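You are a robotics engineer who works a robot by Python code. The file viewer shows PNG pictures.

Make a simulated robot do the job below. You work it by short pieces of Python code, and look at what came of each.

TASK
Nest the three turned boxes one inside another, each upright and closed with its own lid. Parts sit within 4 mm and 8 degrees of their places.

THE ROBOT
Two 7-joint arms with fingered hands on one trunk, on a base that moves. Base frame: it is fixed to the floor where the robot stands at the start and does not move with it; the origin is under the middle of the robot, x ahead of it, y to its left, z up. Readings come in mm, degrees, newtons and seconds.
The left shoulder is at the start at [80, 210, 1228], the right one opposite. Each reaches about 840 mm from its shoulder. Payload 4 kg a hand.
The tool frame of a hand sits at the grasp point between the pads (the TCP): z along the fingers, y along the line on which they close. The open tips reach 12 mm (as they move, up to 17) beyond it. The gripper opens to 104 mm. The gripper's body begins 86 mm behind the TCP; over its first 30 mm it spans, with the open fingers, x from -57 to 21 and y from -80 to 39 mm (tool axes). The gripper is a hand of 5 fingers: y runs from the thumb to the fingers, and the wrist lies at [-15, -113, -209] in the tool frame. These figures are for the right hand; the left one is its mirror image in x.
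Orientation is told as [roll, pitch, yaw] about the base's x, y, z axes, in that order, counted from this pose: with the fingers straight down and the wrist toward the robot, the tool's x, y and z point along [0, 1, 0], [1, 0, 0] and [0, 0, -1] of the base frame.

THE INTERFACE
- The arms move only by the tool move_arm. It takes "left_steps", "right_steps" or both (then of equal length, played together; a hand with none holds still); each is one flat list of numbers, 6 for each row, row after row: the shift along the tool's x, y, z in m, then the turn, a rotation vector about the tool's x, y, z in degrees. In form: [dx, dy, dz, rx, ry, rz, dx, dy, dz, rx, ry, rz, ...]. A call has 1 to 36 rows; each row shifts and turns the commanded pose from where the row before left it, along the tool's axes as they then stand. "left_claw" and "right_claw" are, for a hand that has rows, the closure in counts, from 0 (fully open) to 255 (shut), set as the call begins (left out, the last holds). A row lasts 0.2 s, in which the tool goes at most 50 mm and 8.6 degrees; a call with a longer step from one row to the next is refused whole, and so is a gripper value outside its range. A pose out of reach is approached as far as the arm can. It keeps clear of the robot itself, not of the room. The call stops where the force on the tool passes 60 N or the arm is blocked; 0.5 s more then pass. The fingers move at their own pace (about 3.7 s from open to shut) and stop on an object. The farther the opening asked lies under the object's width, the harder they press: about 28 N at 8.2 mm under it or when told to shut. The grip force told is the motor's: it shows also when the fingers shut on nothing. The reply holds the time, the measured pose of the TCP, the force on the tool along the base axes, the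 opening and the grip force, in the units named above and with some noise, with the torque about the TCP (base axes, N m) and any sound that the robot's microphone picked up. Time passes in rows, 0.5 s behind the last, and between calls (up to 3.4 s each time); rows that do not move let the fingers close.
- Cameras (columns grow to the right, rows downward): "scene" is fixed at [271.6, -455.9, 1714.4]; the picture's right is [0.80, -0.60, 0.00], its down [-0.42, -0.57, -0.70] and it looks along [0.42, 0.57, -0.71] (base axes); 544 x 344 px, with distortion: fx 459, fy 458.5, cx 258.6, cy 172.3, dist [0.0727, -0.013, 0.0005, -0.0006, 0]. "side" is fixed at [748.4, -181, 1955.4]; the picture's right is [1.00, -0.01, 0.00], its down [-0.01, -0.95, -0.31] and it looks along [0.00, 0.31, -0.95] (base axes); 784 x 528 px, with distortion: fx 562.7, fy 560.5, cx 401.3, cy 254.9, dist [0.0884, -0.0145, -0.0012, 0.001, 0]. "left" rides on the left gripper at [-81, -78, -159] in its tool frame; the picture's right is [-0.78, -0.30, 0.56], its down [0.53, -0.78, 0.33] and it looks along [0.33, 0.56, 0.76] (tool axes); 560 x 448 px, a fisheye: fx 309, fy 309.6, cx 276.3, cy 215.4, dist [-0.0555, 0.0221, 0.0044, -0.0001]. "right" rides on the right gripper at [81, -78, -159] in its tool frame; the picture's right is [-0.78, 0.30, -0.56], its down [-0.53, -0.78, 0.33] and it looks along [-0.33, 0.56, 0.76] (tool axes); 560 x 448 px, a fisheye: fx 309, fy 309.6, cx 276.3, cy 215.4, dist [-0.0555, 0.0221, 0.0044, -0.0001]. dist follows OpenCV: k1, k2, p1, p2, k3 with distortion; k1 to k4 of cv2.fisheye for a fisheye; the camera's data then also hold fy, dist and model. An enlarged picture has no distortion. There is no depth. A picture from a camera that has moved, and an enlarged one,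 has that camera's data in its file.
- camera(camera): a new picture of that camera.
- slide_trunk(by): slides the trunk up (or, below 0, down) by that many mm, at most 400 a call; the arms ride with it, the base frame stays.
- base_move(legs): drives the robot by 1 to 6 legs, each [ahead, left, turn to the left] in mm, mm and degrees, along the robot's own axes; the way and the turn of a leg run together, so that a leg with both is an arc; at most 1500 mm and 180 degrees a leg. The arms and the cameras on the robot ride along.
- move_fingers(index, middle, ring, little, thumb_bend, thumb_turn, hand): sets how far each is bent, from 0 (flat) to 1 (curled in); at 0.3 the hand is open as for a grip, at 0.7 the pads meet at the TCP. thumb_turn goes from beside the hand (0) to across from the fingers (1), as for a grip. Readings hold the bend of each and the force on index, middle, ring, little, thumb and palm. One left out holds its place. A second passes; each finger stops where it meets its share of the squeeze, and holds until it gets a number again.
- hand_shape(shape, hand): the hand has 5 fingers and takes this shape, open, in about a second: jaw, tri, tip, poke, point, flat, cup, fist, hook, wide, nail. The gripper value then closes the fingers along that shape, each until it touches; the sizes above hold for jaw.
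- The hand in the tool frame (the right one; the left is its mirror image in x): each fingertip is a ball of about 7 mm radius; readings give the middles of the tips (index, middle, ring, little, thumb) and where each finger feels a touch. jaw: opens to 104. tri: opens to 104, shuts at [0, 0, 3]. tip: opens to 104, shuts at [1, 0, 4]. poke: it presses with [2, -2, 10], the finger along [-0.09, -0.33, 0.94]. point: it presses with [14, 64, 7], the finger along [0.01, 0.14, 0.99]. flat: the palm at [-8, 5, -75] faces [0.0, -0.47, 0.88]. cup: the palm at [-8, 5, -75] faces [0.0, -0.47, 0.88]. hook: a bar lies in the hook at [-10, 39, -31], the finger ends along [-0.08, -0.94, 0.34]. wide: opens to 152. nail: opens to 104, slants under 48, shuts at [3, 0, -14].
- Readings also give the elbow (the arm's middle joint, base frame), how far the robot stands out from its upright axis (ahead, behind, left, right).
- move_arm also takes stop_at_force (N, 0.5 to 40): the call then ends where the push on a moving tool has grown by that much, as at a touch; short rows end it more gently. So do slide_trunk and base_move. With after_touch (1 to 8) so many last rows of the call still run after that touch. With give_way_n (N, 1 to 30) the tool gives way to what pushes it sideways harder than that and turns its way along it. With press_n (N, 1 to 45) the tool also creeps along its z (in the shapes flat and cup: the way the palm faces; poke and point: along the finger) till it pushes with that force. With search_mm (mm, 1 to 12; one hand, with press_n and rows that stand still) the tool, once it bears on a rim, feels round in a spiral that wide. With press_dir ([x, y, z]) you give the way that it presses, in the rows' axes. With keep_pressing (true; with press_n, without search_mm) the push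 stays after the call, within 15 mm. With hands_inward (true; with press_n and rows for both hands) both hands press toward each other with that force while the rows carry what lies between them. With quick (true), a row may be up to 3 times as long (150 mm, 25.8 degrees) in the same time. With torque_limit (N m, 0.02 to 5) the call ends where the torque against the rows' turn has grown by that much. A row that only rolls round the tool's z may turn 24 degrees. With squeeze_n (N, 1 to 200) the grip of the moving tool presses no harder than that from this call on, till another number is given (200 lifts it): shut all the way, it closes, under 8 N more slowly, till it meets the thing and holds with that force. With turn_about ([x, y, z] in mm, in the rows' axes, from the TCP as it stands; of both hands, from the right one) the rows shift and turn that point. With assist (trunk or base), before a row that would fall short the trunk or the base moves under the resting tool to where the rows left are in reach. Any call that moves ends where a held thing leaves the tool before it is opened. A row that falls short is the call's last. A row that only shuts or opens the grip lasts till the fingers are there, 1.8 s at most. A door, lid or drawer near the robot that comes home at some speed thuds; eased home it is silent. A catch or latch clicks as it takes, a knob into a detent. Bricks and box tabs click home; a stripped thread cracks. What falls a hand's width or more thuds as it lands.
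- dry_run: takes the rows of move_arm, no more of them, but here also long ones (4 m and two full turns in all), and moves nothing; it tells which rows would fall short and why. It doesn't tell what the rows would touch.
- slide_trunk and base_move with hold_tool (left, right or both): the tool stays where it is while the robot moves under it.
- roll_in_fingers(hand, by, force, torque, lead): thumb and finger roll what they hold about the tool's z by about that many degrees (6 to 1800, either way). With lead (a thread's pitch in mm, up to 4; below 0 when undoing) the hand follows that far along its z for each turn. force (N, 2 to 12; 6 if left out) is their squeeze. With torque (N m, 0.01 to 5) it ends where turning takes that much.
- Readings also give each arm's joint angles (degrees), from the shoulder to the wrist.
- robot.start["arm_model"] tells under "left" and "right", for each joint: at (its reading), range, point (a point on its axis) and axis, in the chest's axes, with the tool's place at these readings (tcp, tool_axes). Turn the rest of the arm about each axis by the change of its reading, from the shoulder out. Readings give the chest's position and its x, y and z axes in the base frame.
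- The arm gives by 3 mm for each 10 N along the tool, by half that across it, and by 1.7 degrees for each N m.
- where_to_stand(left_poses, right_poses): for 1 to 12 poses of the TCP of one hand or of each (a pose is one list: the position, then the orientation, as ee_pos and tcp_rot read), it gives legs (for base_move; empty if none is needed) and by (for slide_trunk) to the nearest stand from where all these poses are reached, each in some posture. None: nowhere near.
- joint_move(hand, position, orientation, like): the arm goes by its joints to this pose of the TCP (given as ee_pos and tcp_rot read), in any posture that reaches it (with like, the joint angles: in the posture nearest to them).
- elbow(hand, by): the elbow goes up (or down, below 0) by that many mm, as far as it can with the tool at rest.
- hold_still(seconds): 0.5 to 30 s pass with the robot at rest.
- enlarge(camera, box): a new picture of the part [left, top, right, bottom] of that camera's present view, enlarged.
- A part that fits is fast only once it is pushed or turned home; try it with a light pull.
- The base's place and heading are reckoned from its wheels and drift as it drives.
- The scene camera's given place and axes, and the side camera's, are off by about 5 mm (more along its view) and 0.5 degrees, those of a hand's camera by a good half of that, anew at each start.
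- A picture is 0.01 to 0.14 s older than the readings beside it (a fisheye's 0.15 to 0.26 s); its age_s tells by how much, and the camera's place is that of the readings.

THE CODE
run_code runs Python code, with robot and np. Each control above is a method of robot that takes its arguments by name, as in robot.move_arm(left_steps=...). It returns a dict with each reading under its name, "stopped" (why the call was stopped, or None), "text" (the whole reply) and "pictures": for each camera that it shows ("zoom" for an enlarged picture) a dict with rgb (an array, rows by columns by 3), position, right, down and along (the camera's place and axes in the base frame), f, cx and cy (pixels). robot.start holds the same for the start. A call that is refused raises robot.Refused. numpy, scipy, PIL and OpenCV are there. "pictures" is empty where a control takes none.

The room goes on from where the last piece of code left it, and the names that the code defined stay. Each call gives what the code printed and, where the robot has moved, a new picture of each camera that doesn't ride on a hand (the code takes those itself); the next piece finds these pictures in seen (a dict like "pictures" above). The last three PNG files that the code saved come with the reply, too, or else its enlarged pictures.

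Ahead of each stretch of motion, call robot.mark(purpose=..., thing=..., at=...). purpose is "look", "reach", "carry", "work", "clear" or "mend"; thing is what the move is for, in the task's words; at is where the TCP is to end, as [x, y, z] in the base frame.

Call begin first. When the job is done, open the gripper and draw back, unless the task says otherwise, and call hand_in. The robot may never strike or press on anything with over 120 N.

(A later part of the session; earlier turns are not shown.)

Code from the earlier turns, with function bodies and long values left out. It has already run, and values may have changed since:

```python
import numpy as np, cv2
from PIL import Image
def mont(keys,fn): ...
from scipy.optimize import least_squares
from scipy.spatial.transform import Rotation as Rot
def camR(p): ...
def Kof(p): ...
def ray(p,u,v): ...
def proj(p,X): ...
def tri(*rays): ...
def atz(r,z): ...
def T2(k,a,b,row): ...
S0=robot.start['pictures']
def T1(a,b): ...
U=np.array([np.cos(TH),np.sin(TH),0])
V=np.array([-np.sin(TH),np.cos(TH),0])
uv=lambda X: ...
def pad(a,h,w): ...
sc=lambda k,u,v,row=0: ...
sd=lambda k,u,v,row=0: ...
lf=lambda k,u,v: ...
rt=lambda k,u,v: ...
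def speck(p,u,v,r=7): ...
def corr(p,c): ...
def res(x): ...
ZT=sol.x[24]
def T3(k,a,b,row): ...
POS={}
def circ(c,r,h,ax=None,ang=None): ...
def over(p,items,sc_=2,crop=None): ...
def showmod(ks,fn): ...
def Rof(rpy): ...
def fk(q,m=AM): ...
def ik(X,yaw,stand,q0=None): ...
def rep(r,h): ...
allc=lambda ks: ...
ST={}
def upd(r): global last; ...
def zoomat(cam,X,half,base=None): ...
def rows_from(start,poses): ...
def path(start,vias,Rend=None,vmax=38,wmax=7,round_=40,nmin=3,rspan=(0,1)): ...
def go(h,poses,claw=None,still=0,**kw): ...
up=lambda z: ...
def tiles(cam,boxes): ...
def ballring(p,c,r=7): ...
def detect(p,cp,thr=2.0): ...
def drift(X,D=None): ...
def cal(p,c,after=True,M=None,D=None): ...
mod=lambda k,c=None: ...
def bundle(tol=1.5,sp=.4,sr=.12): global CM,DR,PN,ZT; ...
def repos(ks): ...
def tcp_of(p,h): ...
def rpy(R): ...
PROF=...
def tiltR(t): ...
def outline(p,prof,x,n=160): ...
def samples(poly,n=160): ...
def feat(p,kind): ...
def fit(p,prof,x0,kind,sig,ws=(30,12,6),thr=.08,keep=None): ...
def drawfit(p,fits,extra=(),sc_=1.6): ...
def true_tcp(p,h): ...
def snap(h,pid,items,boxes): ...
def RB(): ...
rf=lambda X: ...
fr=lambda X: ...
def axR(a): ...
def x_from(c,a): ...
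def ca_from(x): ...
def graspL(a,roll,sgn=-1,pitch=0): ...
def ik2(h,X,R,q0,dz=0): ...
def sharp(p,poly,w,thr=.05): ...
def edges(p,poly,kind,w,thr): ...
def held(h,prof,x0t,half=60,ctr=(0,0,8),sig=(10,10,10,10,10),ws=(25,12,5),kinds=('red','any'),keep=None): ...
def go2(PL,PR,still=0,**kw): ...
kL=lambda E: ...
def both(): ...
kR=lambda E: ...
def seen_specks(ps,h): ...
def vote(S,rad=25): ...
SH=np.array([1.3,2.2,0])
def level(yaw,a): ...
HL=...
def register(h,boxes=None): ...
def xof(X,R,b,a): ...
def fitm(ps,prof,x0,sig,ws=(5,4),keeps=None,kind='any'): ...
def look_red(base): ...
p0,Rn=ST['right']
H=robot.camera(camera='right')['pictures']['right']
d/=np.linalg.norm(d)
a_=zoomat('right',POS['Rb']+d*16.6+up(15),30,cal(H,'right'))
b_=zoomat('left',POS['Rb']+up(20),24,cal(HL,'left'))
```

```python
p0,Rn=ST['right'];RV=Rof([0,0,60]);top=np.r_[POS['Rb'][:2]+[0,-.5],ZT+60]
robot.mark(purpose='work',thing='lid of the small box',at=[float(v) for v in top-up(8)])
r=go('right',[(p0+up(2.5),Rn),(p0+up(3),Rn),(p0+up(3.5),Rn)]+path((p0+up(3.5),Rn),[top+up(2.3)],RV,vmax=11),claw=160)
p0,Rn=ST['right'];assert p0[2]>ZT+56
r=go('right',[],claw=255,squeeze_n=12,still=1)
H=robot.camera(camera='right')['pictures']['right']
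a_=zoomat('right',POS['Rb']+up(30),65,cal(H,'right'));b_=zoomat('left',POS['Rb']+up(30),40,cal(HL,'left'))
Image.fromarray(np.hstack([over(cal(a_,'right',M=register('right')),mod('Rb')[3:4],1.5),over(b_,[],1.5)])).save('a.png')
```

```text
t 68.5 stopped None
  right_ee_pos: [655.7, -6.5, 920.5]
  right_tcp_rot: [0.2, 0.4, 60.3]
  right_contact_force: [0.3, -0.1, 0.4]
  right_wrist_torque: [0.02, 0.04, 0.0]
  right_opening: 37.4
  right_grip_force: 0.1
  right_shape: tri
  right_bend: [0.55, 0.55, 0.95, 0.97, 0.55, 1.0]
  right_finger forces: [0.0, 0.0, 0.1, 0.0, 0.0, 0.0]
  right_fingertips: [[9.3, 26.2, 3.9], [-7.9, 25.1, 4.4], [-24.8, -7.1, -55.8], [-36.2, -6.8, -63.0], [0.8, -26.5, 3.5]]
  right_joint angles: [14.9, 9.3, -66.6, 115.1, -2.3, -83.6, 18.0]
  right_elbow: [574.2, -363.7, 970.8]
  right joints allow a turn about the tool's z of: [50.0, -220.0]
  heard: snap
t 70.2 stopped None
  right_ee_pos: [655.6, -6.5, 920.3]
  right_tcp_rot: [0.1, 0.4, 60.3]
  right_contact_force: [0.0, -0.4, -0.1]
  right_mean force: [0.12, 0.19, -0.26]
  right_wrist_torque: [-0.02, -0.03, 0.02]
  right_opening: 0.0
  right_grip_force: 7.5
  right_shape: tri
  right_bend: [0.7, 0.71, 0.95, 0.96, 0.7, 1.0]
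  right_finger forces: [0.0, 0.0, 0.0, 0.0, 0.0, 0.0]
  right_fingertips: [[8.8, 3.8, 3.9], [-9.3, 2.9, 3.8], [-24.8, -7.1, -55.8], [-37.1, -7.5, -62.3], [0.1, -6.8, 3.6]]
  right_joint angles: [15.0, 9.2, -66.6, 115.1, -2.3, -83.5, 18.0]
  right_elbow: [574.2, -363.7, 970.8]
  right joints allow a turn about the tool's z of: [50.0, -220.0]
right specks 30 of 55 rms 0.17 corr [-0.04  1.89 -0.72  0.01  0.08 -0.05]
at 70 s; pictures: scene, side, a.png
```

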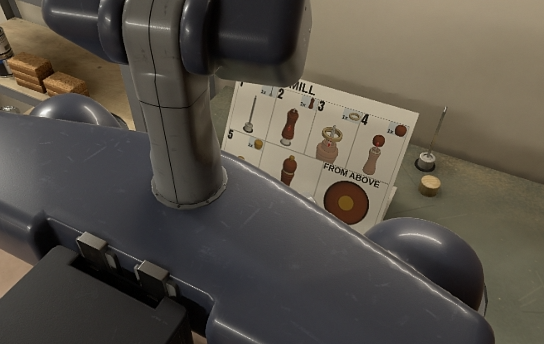

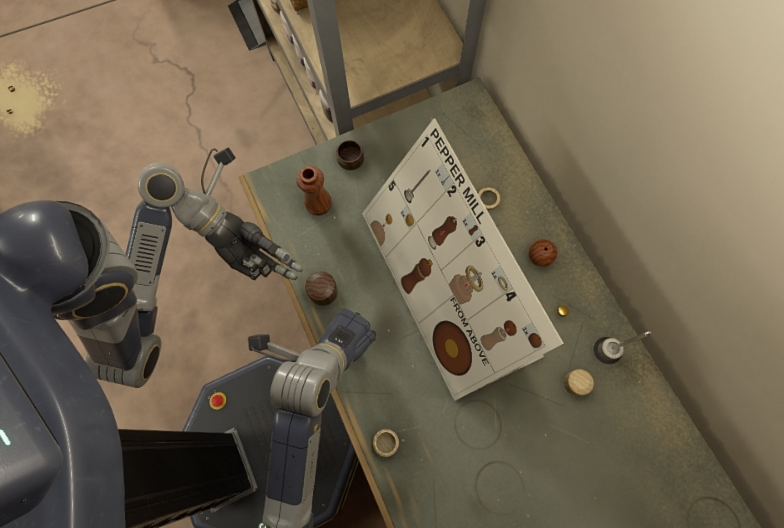

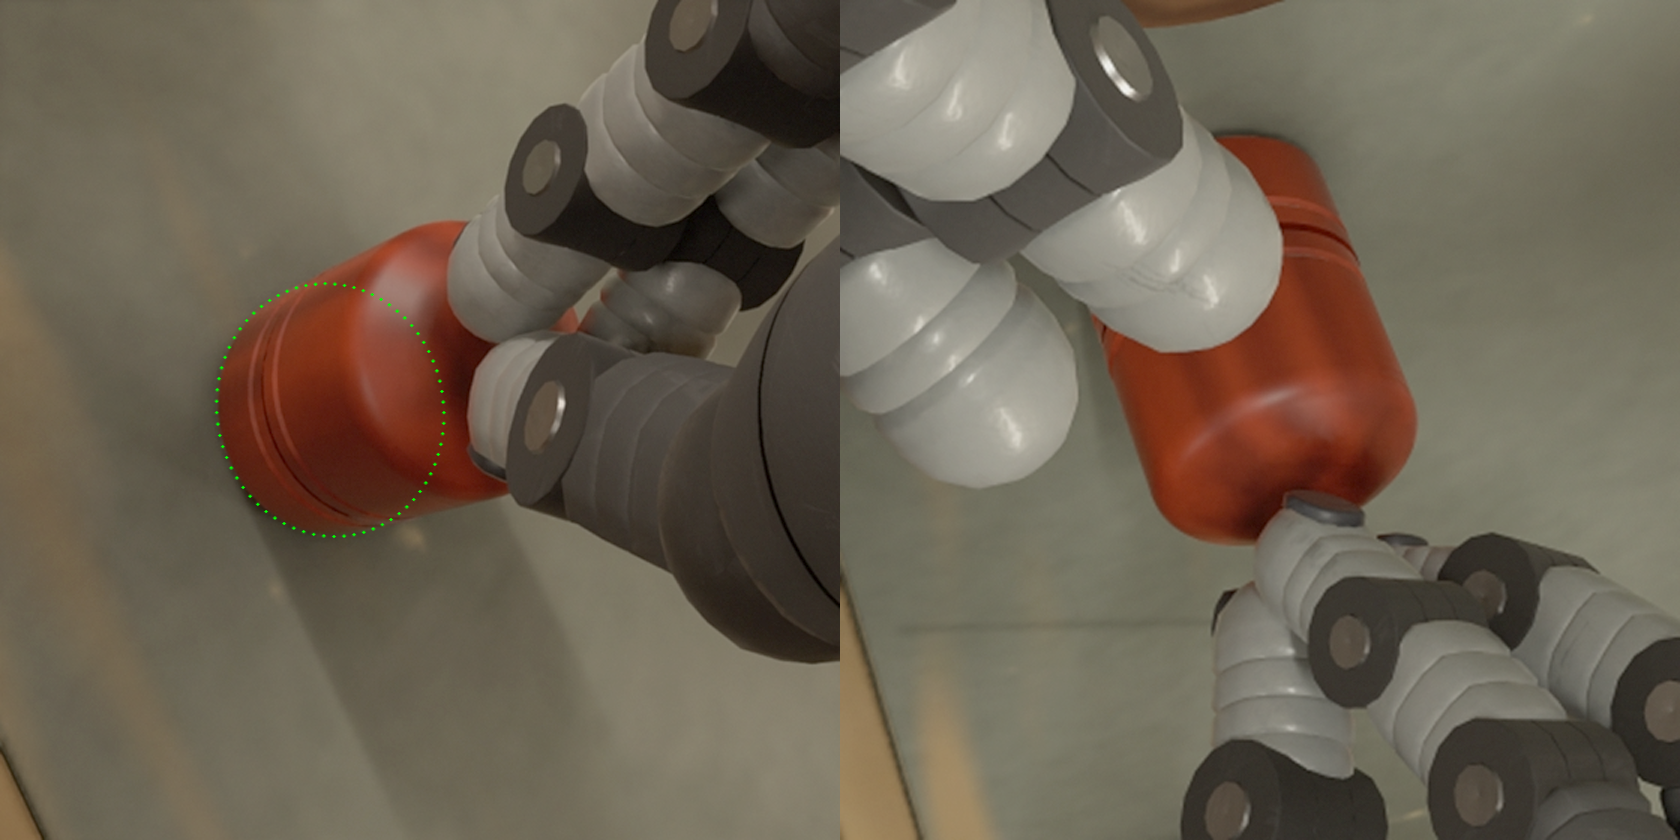

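```python
p0,Rn=ST['right']
r=go('right',[(p0+[.3,.8,-z],Rn) for z in(2,4,5.5,7,8.5,10,11.5,13,14.5,16,17.5)],stop_at_force=17)
a_=zoomat('right',POS['Rb']+up(30),65,cal(robot.camera(camera='right')['pictures']['right'],'right'));b_=zoomat('left',POS['Rb']+up(30),40,cal(HL,'left'))
Image.fromarray(np.hstack([over(a_,[],1.5),over(b_,[],1.5)])).save('a.png')
```

```text
t 72.7 stopped stopped in row 10 (right hand): the force on the tool changed by as much as was asked; the commanded pose now lies on the row's line, as far along as the tool got
  right_ee_pos: [657.2, -5.0, 914.3]
  right_tcp_rot: [0.1, -0.2, 60.1]
  right_contact_force: [-0.5, -0.8, 3.7]
  right_wrist_torque: [-0.03, 0.04, 0.01]
  right_opening: 0.0
  right_grip_force: 5.6
  right_shape: tri
  right_bend: [0.7, 0.71, 0.99, 1.0, 0.7, 1.0]
  right_finger forces: [0.0, 0.0, 0.1, 0.1, 0.1, 0.0]
  right_fingertips: [[8.4, 2.0, 4.4], [-8.8, 0.7, 4.5], [-25.3, -5.9, -60.8], [-35.7, -7.1, -66.4], [-0.1, -5.4, 2.8]]
  right_joint angles: [15.5, 7.9, -66.5, 114.3, -3.1, -81.7, 17.0]
  right_elbow: [568.8, -365.8, 969.0]
  right joints allow a turn about the tool's z of: [60.0, -220.0]
  stopped in row 10 (right hand): the force on the tool changed by as much as was asked; the commanded pose now lies on the row's line, as far along as the tool got
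at 73 s; pictures: scene, side, a.png
```

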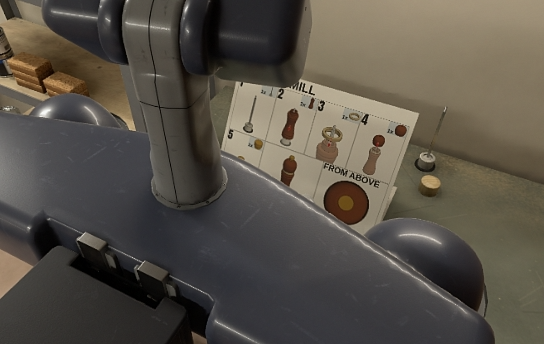

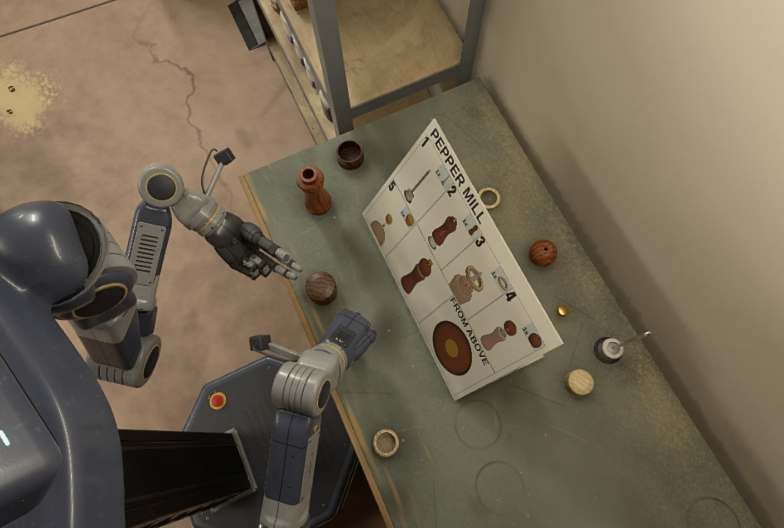

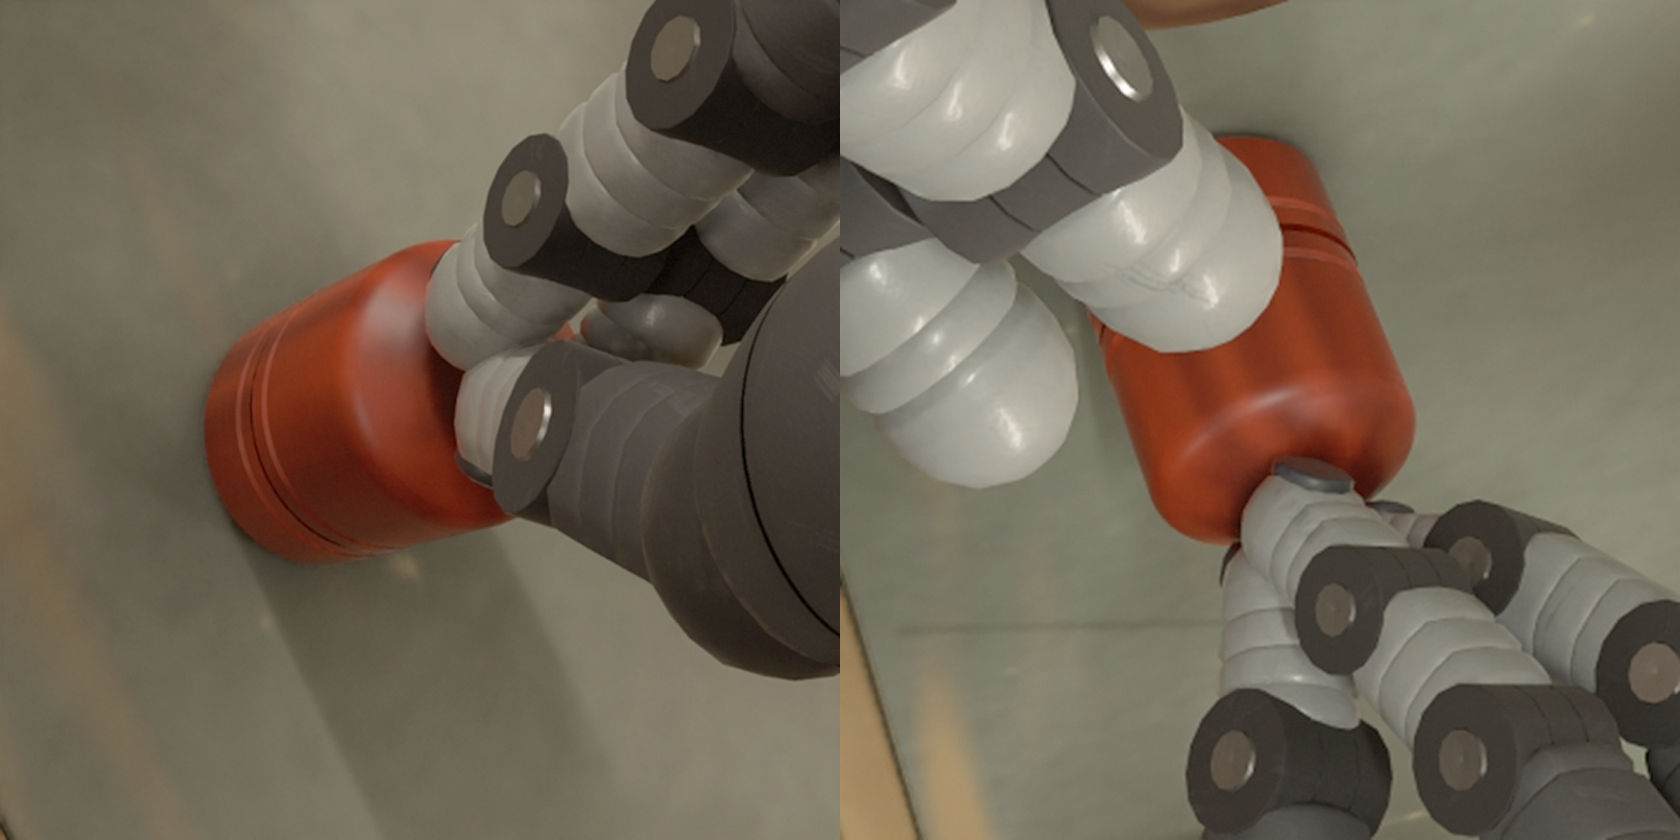

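```python
p0,Rn=ST['right'];tgt=np.r_[POS['Rb'][:2]+[.3,.2],ZT+34.8]
robot.mark(purpose='reach',thing='small box',at=[float(v) for v in tgt])
hi=np.r_[tgt[:2],p0[2]+4]
r=go('right',[(hi,RV)]*7+path((hi,RV),[tgt],RV,vmax=9),claw=148,still=2)
PROF['R']=[(15.4,0),(16.6,1.3),(16.6,35.2),(16.2,37),(15,38.5),(8,42.2)]
def look(h,prof,x0=None,b=None,a=(0,0,-1),half=70,ctr=(0,0,12),sig=(3,3,3,4,4),ws=(12,7,4),keep=None,extra=(),fn='a.png',kind='any'):
    M=register(h);H=robot.camera(camera=h)['pictures'][h];X0,R0_=tcp_of(H,h)
    p=cal(zoomat(h,X0+R0_@np.array(ctr,float),half,cal(H,h)),h,M=M);X,R=true_tcp(p,h)
    if x0 is None:x0=xof(X,R,np.array(b,float),np.array(a,float))
    x,Es=fitm([p],prof,x0,sig,ws=ws,keeps=[keep],kind=kind)
    o=dict(x=x,p=p,X=X,R=R,b=R.T@(x[:3]-X),a=R.T@tiltR(x[3:])[:,2],M=M,H=H,E=Es[0])
    print('tcp seen',X,'reading',ST[h][0],'in tool',o['b'],np.round(o['a'],3).tolist())
    o['im']=drawfit(p,[(prof,x,Es[0])],extra);Image.fromarray(o['im']).save(fn);return o
o=look('right',PROF['R'],np.r_[POS['Rb'],0,0],sig=(3,3,.1,.1,.1))
```

```text
t 75.3 stopped None
  right_ee_pos: [655.7, -6.8, 895.0]
  right_tcp_rot: [-0.1, 0.6, 59.8]
  right_contact_force: [0.9, 0.7, 1.0]
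  right_mean force: [-0.07, -0.05, -0.1]
  right_wrist_torque: [0.05, -0.01, 0.01]
  right_opening: 43.8
  right_grip_force: 0.1
  right_shape: tri
  right_bend: [0.54, 0.53, 0.95, 0.96, 0.52, 1.0]
  right_finger forces: [0.0, 0.0, 0.1, 0.1, 0.2, 0.0]
  right_fingertips: [[9.0, 28.9, 4.1], [-9.4, 29.1, 3.8], [-24.6, -6.7, -55.3], [-36.1, -8.4, -62.2], [-0.3, -30.2, 3.4]]
  right_joint angles: [16.9, 3.8, -66.5, 112.0, -5.7, -78.2, 14.6]
  right_elbow: [544.4, -370.1, 969.6]
  right joints allow a turn about the tool's z of: [60.0, -220.0]
right specks 24 of 44 rms 0.17 corr [-0.22  2.   -1.16 -0.04 -0.04 -0.07]
fit [655.75  -5.72 859.06  -0.93   2.33] [157] 0.49
tcp seen [655.22  -7.63 894.77] reading [655.7  -6.8 895. ] in tool [ 0.56  2.23 35.69] [-0.029, 0.026, -0.999]
at 75 s; pictures: scene, side, a.png
```

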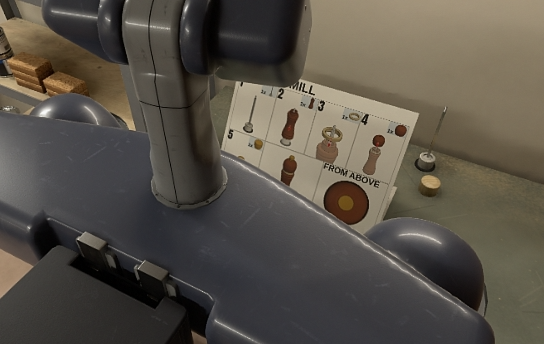

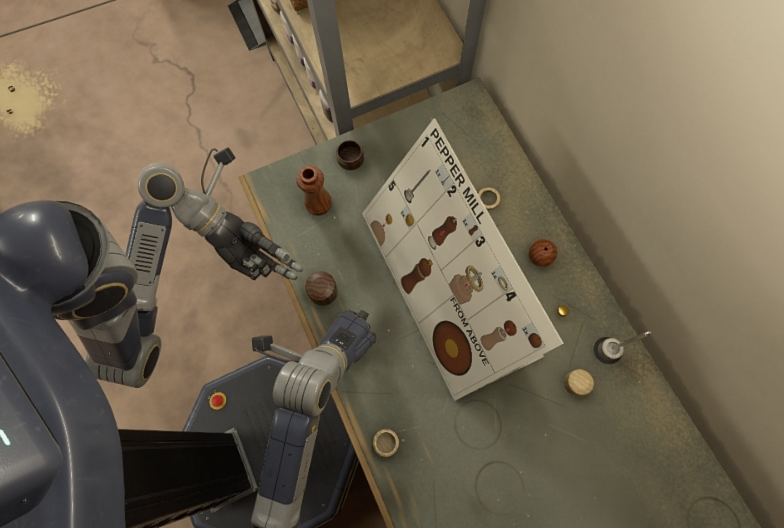

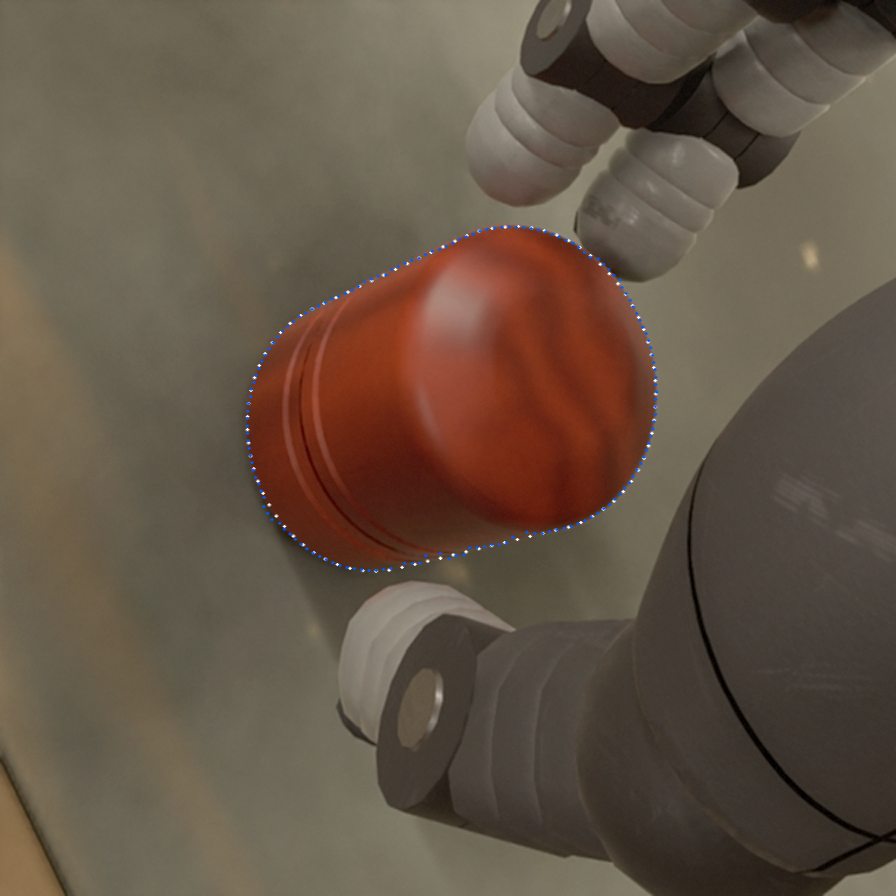

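```python
def fitm(ps,prof,x0,sig,ws=(5,4),keeps=None,kind='any'):
    x=np.array(x0,float);sig=np.array(sig,float)
    for w in ws:
        Es=[edges(p,outline(p,prof,x)[0],kind,w,.08) for p in ps]
        if keeps: Es=[E if k is None else E[k(E)] for E,k in zip(Es,keeps)]
        c=max(1,w/4)
        def f(y):
            o=[]
            for p,E in zip(ps,Es): eq=outline(p,prof,y)[1];o.append((E@eq[:,:2].T+eq[:,2]).max(1))
            e=np.concatenate(o);return np.r_[np.sign(e)*c*np.sqrt(np.log1p((e/c)**2))/2,(y-x0)/sig]
        so=least_squares(lambda d:f(x+d),np.zeros(5));x=x+so.x
    print('fit',x,[len(E) for E in Es],round(float(np.median(np.abs(so.fun[:-5]))*2),2));return x,Es
fitm([o['p']],PROF['R'],np.r_[POS['Rb'],0,0],(3,3,.05,.02,.02),ws=(10,5))
fitm([o['p']],PROF['R'],np.r_[POS['Rb'],0,0],(3,3,.05,.02,.02),ws=(10,5),keeps=[lambda E:E[:,0]<215])
xl,_=fitm([o['p']],PROF['R'],np.r_[POS['Rb'],0,0],(3,3,.05,.02,.02),ws=(10,5),keeps=[lambda E:E[:,0]>290])
dl=o['R'].T@(xl[:3]+up(31)-o['X']);print('lid at grip height in tool',dl)
p0,Rn=ST['right'];t1=p0+Rn@np.r_[np.clip(dl[:2]-[.4,.7],-2.5,2.5),0]
r=go('right',[(t1,Rn)],claw=194,squeeze_n=5,still=7)
if min(r['right_finger forces'][i] for i in(0,1,4))>1:
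    robot.mark(purpose='carry',thing='small box',at=[float(v) for v in POS['Pb']+up(39)])
    p0,Rn=ST['right'];r=go('right',path(ST['right'],[p0+up(12)],None,vmax=6),still=2)
    o=look('right',PROF['R'],b=[.4,.7,34.6],keep=lambda E:~((E[:,1]>318)&(E[:,0]>220)&(E[:,0]<335)))
```

```text
fit [655.69  -5.61 860.23  -0.     0.  ] [157] 0.53
fit [655.54  -5.84 860.22   0.     0.  ] [49] 0.22
fit [655.88  -5.44 860.22   0.    -0.  ] [77] 0.53
lid at grip height in tool [0.54 2.26 3.53]
t 77.1 stopped None
  right_ee_pos: [656.1, -5.2, 894.2]
  right_tcp_rot: [-0.1, 0.6, 59.8]
  right_contact_force: [-0.2, -0.6, 0.3]
  right_mean force: [-0.08, 0.27, 0.15]
  right_wrist_torque: [0.0, 0.01, 0.0]
  right_opening: 26.7
  right_grip_force: 4.9
  right_shape: tri
  right_bend: [0.6, 0.61, 0.99, 1.0, 0.59, 1.0]
  right_finger forces: [2.5, 2.0, 0.0, 0.0, 4.3, 0.1]
  right_fingertips: [[8.6, 19.9, 4.1], [-8.5, 19.3, 4.0], [-25.1, -7.2, -62.5], [-35.8, -6.9, -67.2], [0.2, -23.0, 3.2]]
  right_touch: [[7.1, 15.5, 3.9], [-5.4, 13.8, 4.3], -, -, [-0.3, -17.0, 2.6]]
  right_joint angles: [16.8, 4.1, -66.5, 111.8, -5.5, -78.1, 14.8]
  right_elbow: [549.5, -369.0, 966.5]
  right joints allow a turn about the tool's z of: [60.0, -220.0]
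t 78.2 stopped None
  right_ee_pos: [656.7, -5.2, 905.8]
  right_tcp_rot: [-0.1, 0.6, 59.8]
  right_contact_force: [-1.2, 0.7, -1.2]
  right_mean force: [0.21, 0.0, 0.21]
  right_wrist_torque: [0.0, 0.0, 0.0]
  right_opening: 29.0
  right_grip_force: 5.2
  right_shape: tri
  right_bend: [0.6, 0.61, 1.0, 1.0, 0.58, 1.0]
  right_finger forces: [2.5, 2.2, 0.0, 0.0, 4.5, 0.0]
  right_fingertips: [[8.2, 20.2, 3.4], [-8.5, 19.3, 4.0], [-25.4, -4.7, -63.5], [-36.1, -6.2, -69.1], [-0.6, -21.9, 3.2]]
  right_touch: [[7.2, 15.0, 3.8], [-5.7, 13.4, 3.6], -, -, [0.7, -16.9, 3.3]]
  right_joint angles: [15.3, 6.9, -66.4, 113.2, -4.2, -80.9, 16.9]
  right_elbow: [563.9, -367.4, 970.1]
  right joints allow a turn about the tool's z of: [60.0, -220.0]
right specks 23 of 44 rms 0.18 corr [-0.44  0.58  0.07  0.06 -0.07 -0.08]
fit [655.34  -6.05 871.49  -1.19   1.88] [135] 0.38
tcp seen [655.58  -6.58 905.97] reading [656.7  -5.2 905.8] in tool [ 0.55  0.63 34.47] [-0.02, 0.026, -0.999]
at 78 s; pictures: scene, side, a.png
```

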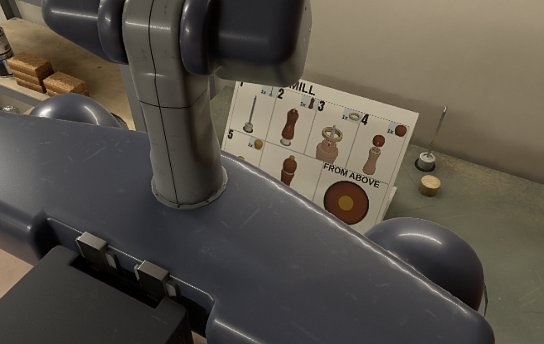

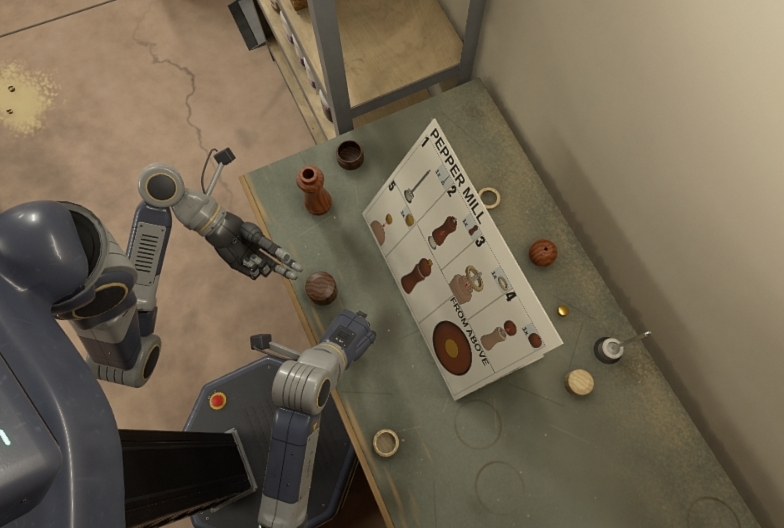

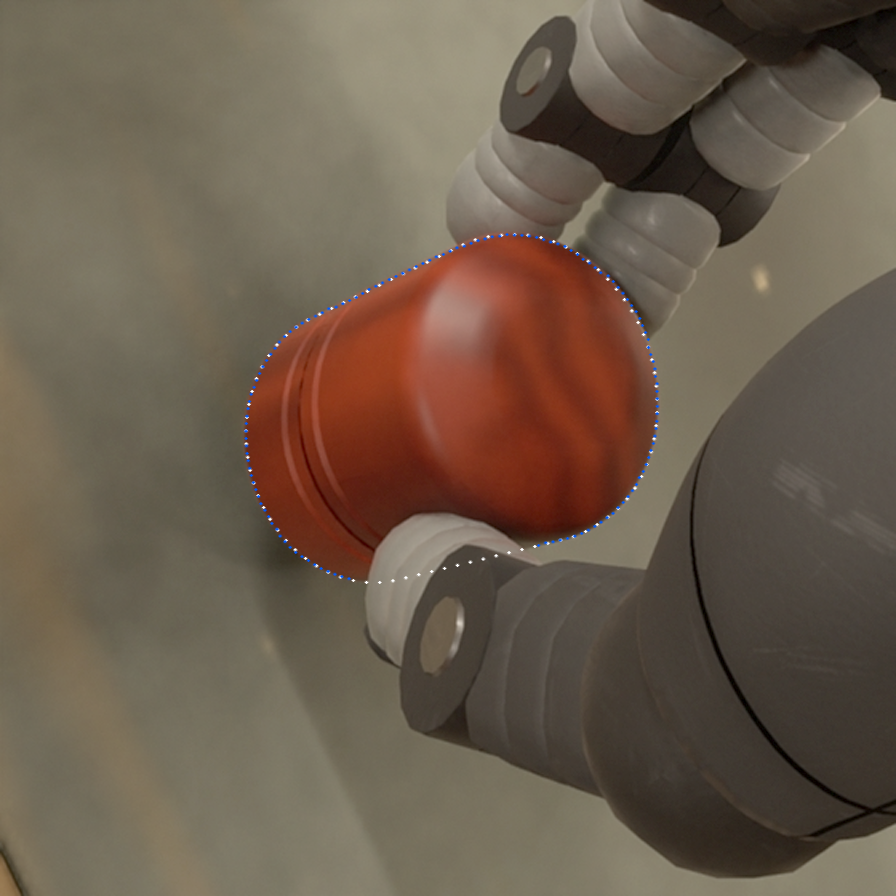

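```python
PROF['R']=[(15.4,0),(16.6,1.3),(16.6,36.1),(16.2,37.9),(15,39.4),(8,42.6)]
p0,Rn=ST['right'];Rt=Rot.from_euler('z',6,degrees=True).as_matrix()@Rn;HB=np.array([.5,.7,34.4])
tgt=POS['Pb']+up(27+6)-Rt@HB+[.6,.9,0]
P_=path(ST['right'],[np.r_[p0[:2]+[5,-14],tgt[2]+12],tgt+up(16),tgt],Rt,vmax=26,round_=30)
t_=robot.dry_run(right_steps=rows_from(ST['right'],P_+[(tgt-up(29),Rt)]))['text'];print(t_)
kRb=lambda E:~((E[:,1]>318)&(E[:,0]>220)&(E[:,0]<335))
if t_.startswith('every row'):
    r=go('right',P_,still=3)
    o=look('right',PROF['R'],b=HB,keep=kRb,sig=(2,2,.7,2,2),extra=mod('Pb')[:4]);print('off',o['x'][:3]-POS['Pb'])
```

```text
every row is in reach
right fingertips at the last pose, as now bent (base frame): [[729.0, -168.0, 895.0], [744.0, -176.0, 895.0], [749.0, -204.0, 963.0], [759.0, -209.0, 968.0], [719.0, -209.0, 896.0]]
t 81.3 stopped None
  right_ee_pos: [727.9, -190.1, 927.7]
  right_tcp_rot: [0.0, 0.7, 66.0]
  right_contact_force: [-0.5, -0.1, -1.2]
  right_mean force: [-0.22, -0.04, -0.8]
  right_wrist_torque: [0.02, -0.01, 0.0]
  right_opening: 29.0
  right_grip_force: 5.8
  right_shape: tri
  right_bend: [0.6, 0.61, 1.0, 1.0, 0.58, 1.0]
  right_finger forces: [2.4, 2.2, 0.0, 0.1, 4.4, 0.1]
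  right_fingertips: [[8.2, 20.2, 3.4], [-8.5, 19.3, 4.0], [-25.4, -4.7, -63.5], [-36.1, -6.2, -69.1], [-0.6, -21.9, 3.2]]
  right_touch: [[6.8, 15.1, 3.9], [-5.5, 14.5, 4.5], -, -, [1.4, -16.7, 2.6]]
  right_joint angles: [42.7, -14.4, -31.9, 130.3, 21.5, -95.0, -48.4]
  right_elbow: [441.6, -336.1, 983.4]
  right joints allow a turn about the tool's z of: [10.0, -40.0]
right specks 39 of 69 rms 0.18 corr [-0.86  1.07  0.66  0.1   0.14 -0.27]
fit [ 727.98 -190.29  892.57   -0.71    0.55] [135] 0.45
tcp seen [ 727.97 -191.03  927.56] reading [ 727.9 -190.1  927.7] in tool [ 0.43  1.01 34.99] [-0.008, 0.006, -1.0]
off [ 0.27 -0.69 32.34]
at 81 s; pictures: scene, side, a.png
```

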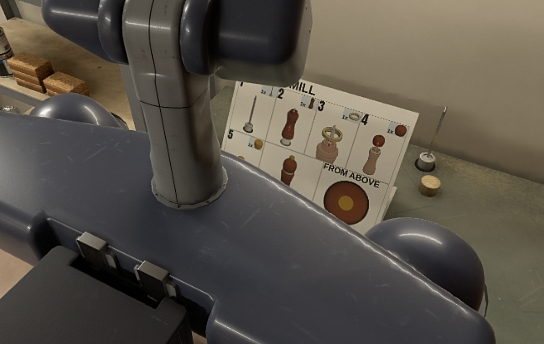

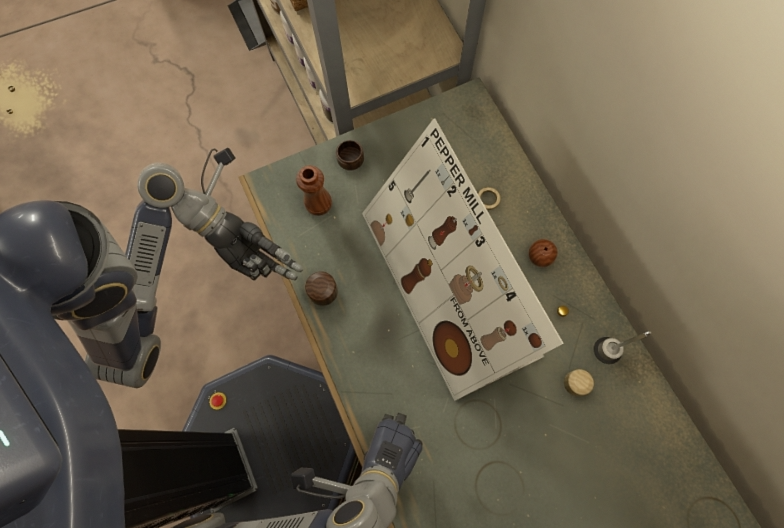

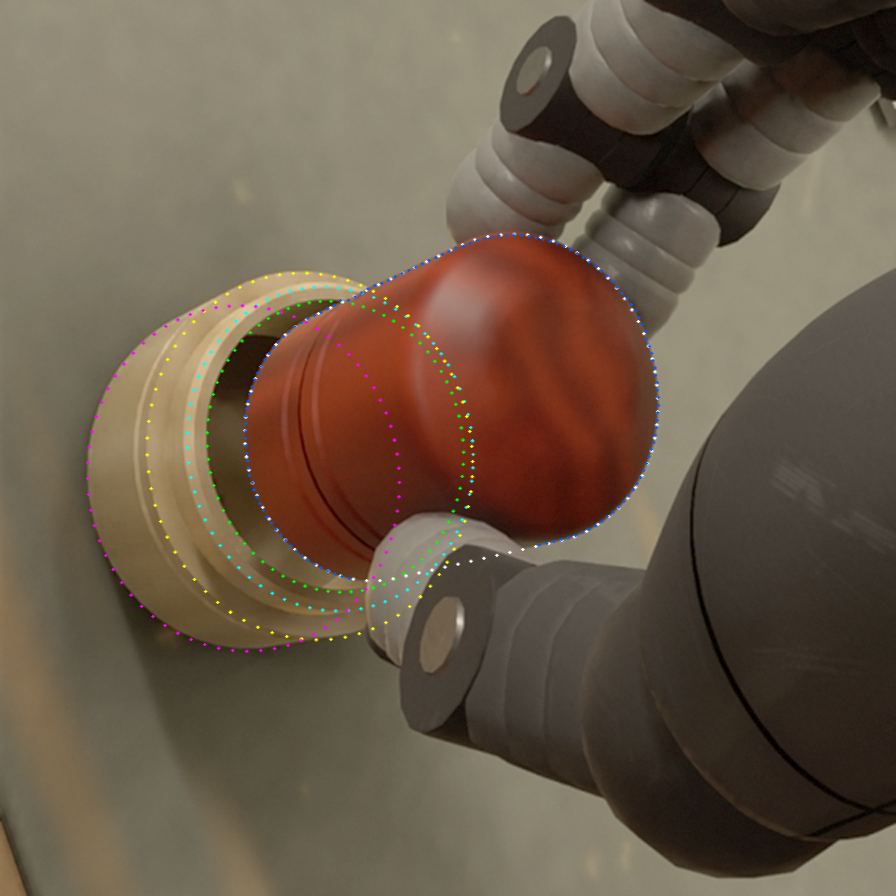

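```python
p0,Rn=ST['right']
r=go('right',[(p0+[-.2,.7,-z],Rn) for z in(1,3,5,7,10,14,18,22,24.5,26.5,28,29.3,30.5)],stop_at_force=2.5,still=2)
o=look('right',PROF['R'],b=o['b'],keep=lambda E:kRb(E)&(E[:,0]>225),sig=(2,2,.7,1,1),extra=mod('Pb')[:4]);print('off',o['x'][:3]-POS['Pb'])
```

```text
t 84.7 stopped stopped in row 15 (right hand): the force on the tool changed by as much as was asked; the commanded pose now lies on the row's line, as far along as the tool got
  right_ee_pos: [727.3, -190.5, 899.0]
  right_tcp_rot: [0.0, 0.7, 66.0]
  right_contact_force: [0.0, -0.1, 1.1]
  right_mean force: [-0.14, -0.54, 3.5]
  right_wrist_torque: [0.02, -0.02, 0.03]
  right_opening: 27.3
  right_grip_force: 4.5
  right_shape: tri
  right_bend: [0.6, 0.61, 1.0, 1.0, 0.58, 1.0]
  right_finger forces: [2.0, 2.3, 0.0, 0.1, 4.5, 0.0]
  right_fingertips: [[9.5, 20.5, 3.6], [-8.5, 19.3, 4.0], [-25.4, -4.7, -63.5], [-36.1, -6.2, -69.1], [-0.6, -23.5, 2.6]]
  right_touch: [[6.6, 14.8, 3.8], [-5.4, 14.1, 3.4], -, -, [-0.9, -17.1, 3.5]]
  right_joint angles: [42.0, -18.7, -29.4, 126.5, 20.8, -89.0, -53.6]
  right_elbow: [419.3, -330.0, 988.7]
  right joints allow a turn about the tool's z of: [0.0, -50.0]
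  stopped in row 15 (right hand): the force on the tool changed by as much as was asked; the commanded pose now lies on the row's line, as far along as the tool got
right specks 25 of 51 rms 0.18 corr [-0.77  0.5  -0.76  0.07  0.04 -0.13]
fit [ 727.36 -189.22  863.84    0.2     0.22] [84] 0.49
tcp seen [ 726.94 -190.09  898.73] reading [ 727.3 -190.5  899. ] in tool [ 0.04  1.3  34.88] [-0.007, -0.011, -1.0]
off [-0.35  0.38  3.62]
at 85 s; pictures: scene, side, a.png
```

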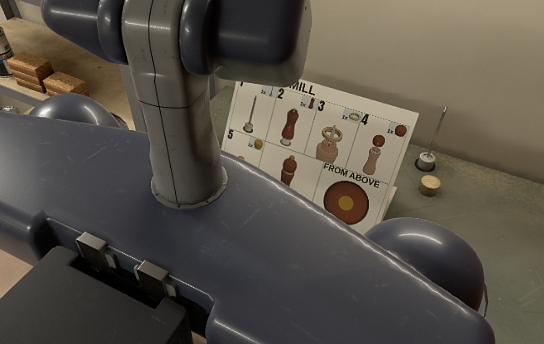

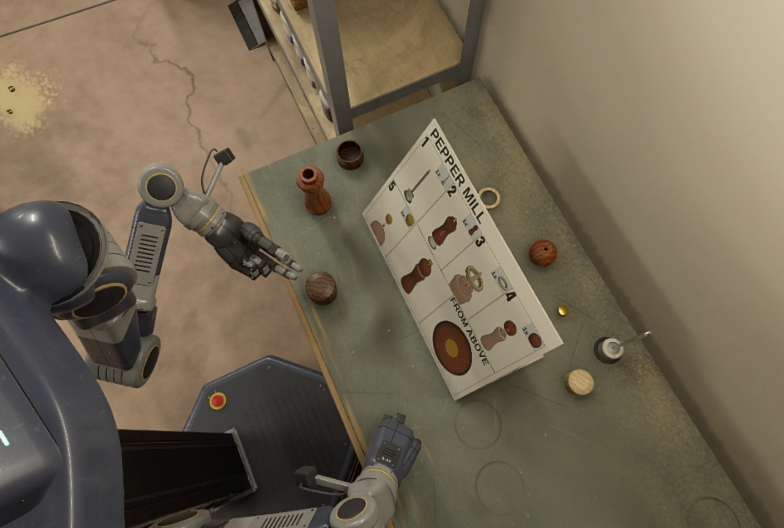

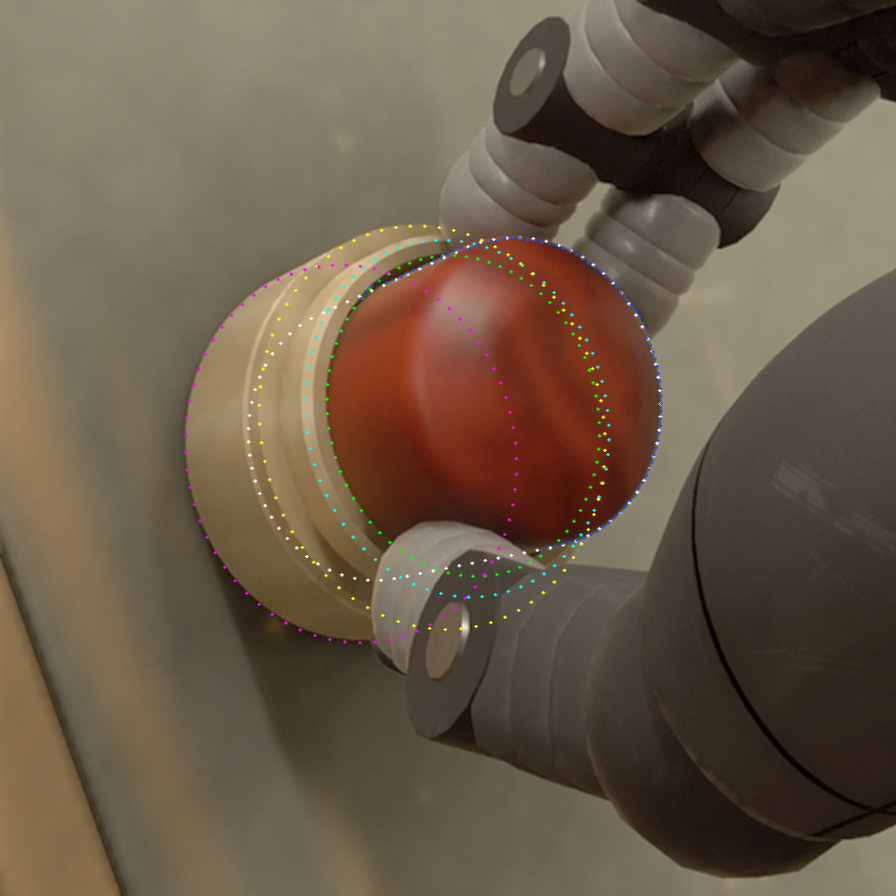

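```python
cs,cd=cal(S0['scene'],'scene'),cal(S0['side'],'side')
OB={n:tri(ray(cs,*a),ray(cd,*b))[0]+SH for n,a,b in[('cardTL',(241,62),(434,119)),('cardTR',(420,112),(563,343)),('cardBL',(215,179),(363,213)),('cardBR',(373,241),(455,400)),('shaft',(446,107),(649,333))]}
OB['mill']=T3('Db',(314,235),(860,427),0)[0]+SH
for n in OB:print(n,uv(OB[n]))
print('Pl',uv(POS['Pl']),'Db',uv(POS['Db']))
p0,Rn=ST['right'];RR=Rof([0,0,68]);print('shaft in tool',RR.T@(OB['shaft']-POS['Pl']))
pre=POS['Pl']+up(70)
P_=[(p0+up(.5),Rn),(p0+up(1),Rn),(p0+up(2),Rn)]+path((p0+up(2),Rn),[p0+up(48),U*760+V*-605+up(ZT+90),pre+up(18)-U*25-V*25,pre],RR,vmax=38,round_=45)
t_=robot.dry_run(right_steps=rows_from(ST['right'],P_+[(POS['Pl']+up(24),RR)]))['text'];print(len(P_),t_)
if t_.startswith('every row'):
    robot.mark(purpose='reach',thing='lid of the middle box',at=[float(v) for v in POS['Pl']+up(25)])
    r=go('right',P_,claw=108,still=3)
    o=look('right',PROF['Pl'],np.r_[POS['Pl'],0,0],ctr=(0,0,50),sig=(4,4,.1,.05,.05),ws=(25,12,6));print(o['x'][:3]-POS['Pl'])
    Image.fromarray(o['H']['rgb']).save('h.png')
```

```text
cardTL [ 880.3   -52.86 1124.86]
cardTR [ 875.33 -471.96 1129.35]
cardBL [733.25 -49.3  861.26]
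cardBR [ 726.52 -469.45  866.88]
shaft [1030.94 -514.32 1051.53]
mill [658.94  13.45 997.62]
Pl [ 947.19 -541.77  860.22] Db [763.19  78.74 860.22]
shaft in tool [ -36.92   80.03 -191.3 ]
19 every row is in reach
right fingertips at the last pose, as now bent (base frame): [[1087.0, -65.0, 881.0], [1103.0, -73.0, 881.0], [1109.0, -102.0, 949.0], [1119.0, -107.0, 954.0], [1080.0, -109.0, 882.0]]
t 90.3 stopped None
  right_ee_pos: [1088.0, -87.5, 929.5]
  right_tcp_rot: [-0.1, 0.1, 67.8]
  right_contact_force: [0.1, 1.0, -0.4]
  right_mean force: [0.16, 0.38, 0.36]
  right_wrist_torque: [0.02, -0.02, -0.05]
  right_opening: 60.1
  right_grip_force: 0.0
  right_shape: tri
  right_bend: [0.47, 0.47, 0.95, 0.96, 0.47, 0.99]
  right_finger forces: [0.0, 0.0, 0.0, 0.0, 0.0, 0.1]
  right_fingertips: [[9.6, 36.7, 4.1], [-8.2, 37.3, 4.2], [-24.6, -7.4, -56.0], [-35.7, -8.1, -62.2], [0.2, -38.4, 3.3]]
  right_joint angles: [15.4, 61.2, -24.8, 34.2, 49.1, -67.0, -50.1]
  right_elbow: [781.3, -320.9, 1104.8]
  right joints allow a turn about the tool's z of: [120.0, -20.0]
right specks 12 of 88 rms 0.09 corr [-0.26  0.13 -0.57  0.01 -0.13 -0.2 ]
fit [1086.85  -89.2   860.21   -0.01   -0.  ] [153] 0.19
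tcp seen [1088.08  -87.39  929.55] reading [1088.   -87.5  929.5] in tool [ 0.61 -2.16 69.33] [-0.002, 0.0, -1.0]
[-0.69 -0.08 -0.01]
at 90 s; pictures: scene, side, a.png, h.png
```

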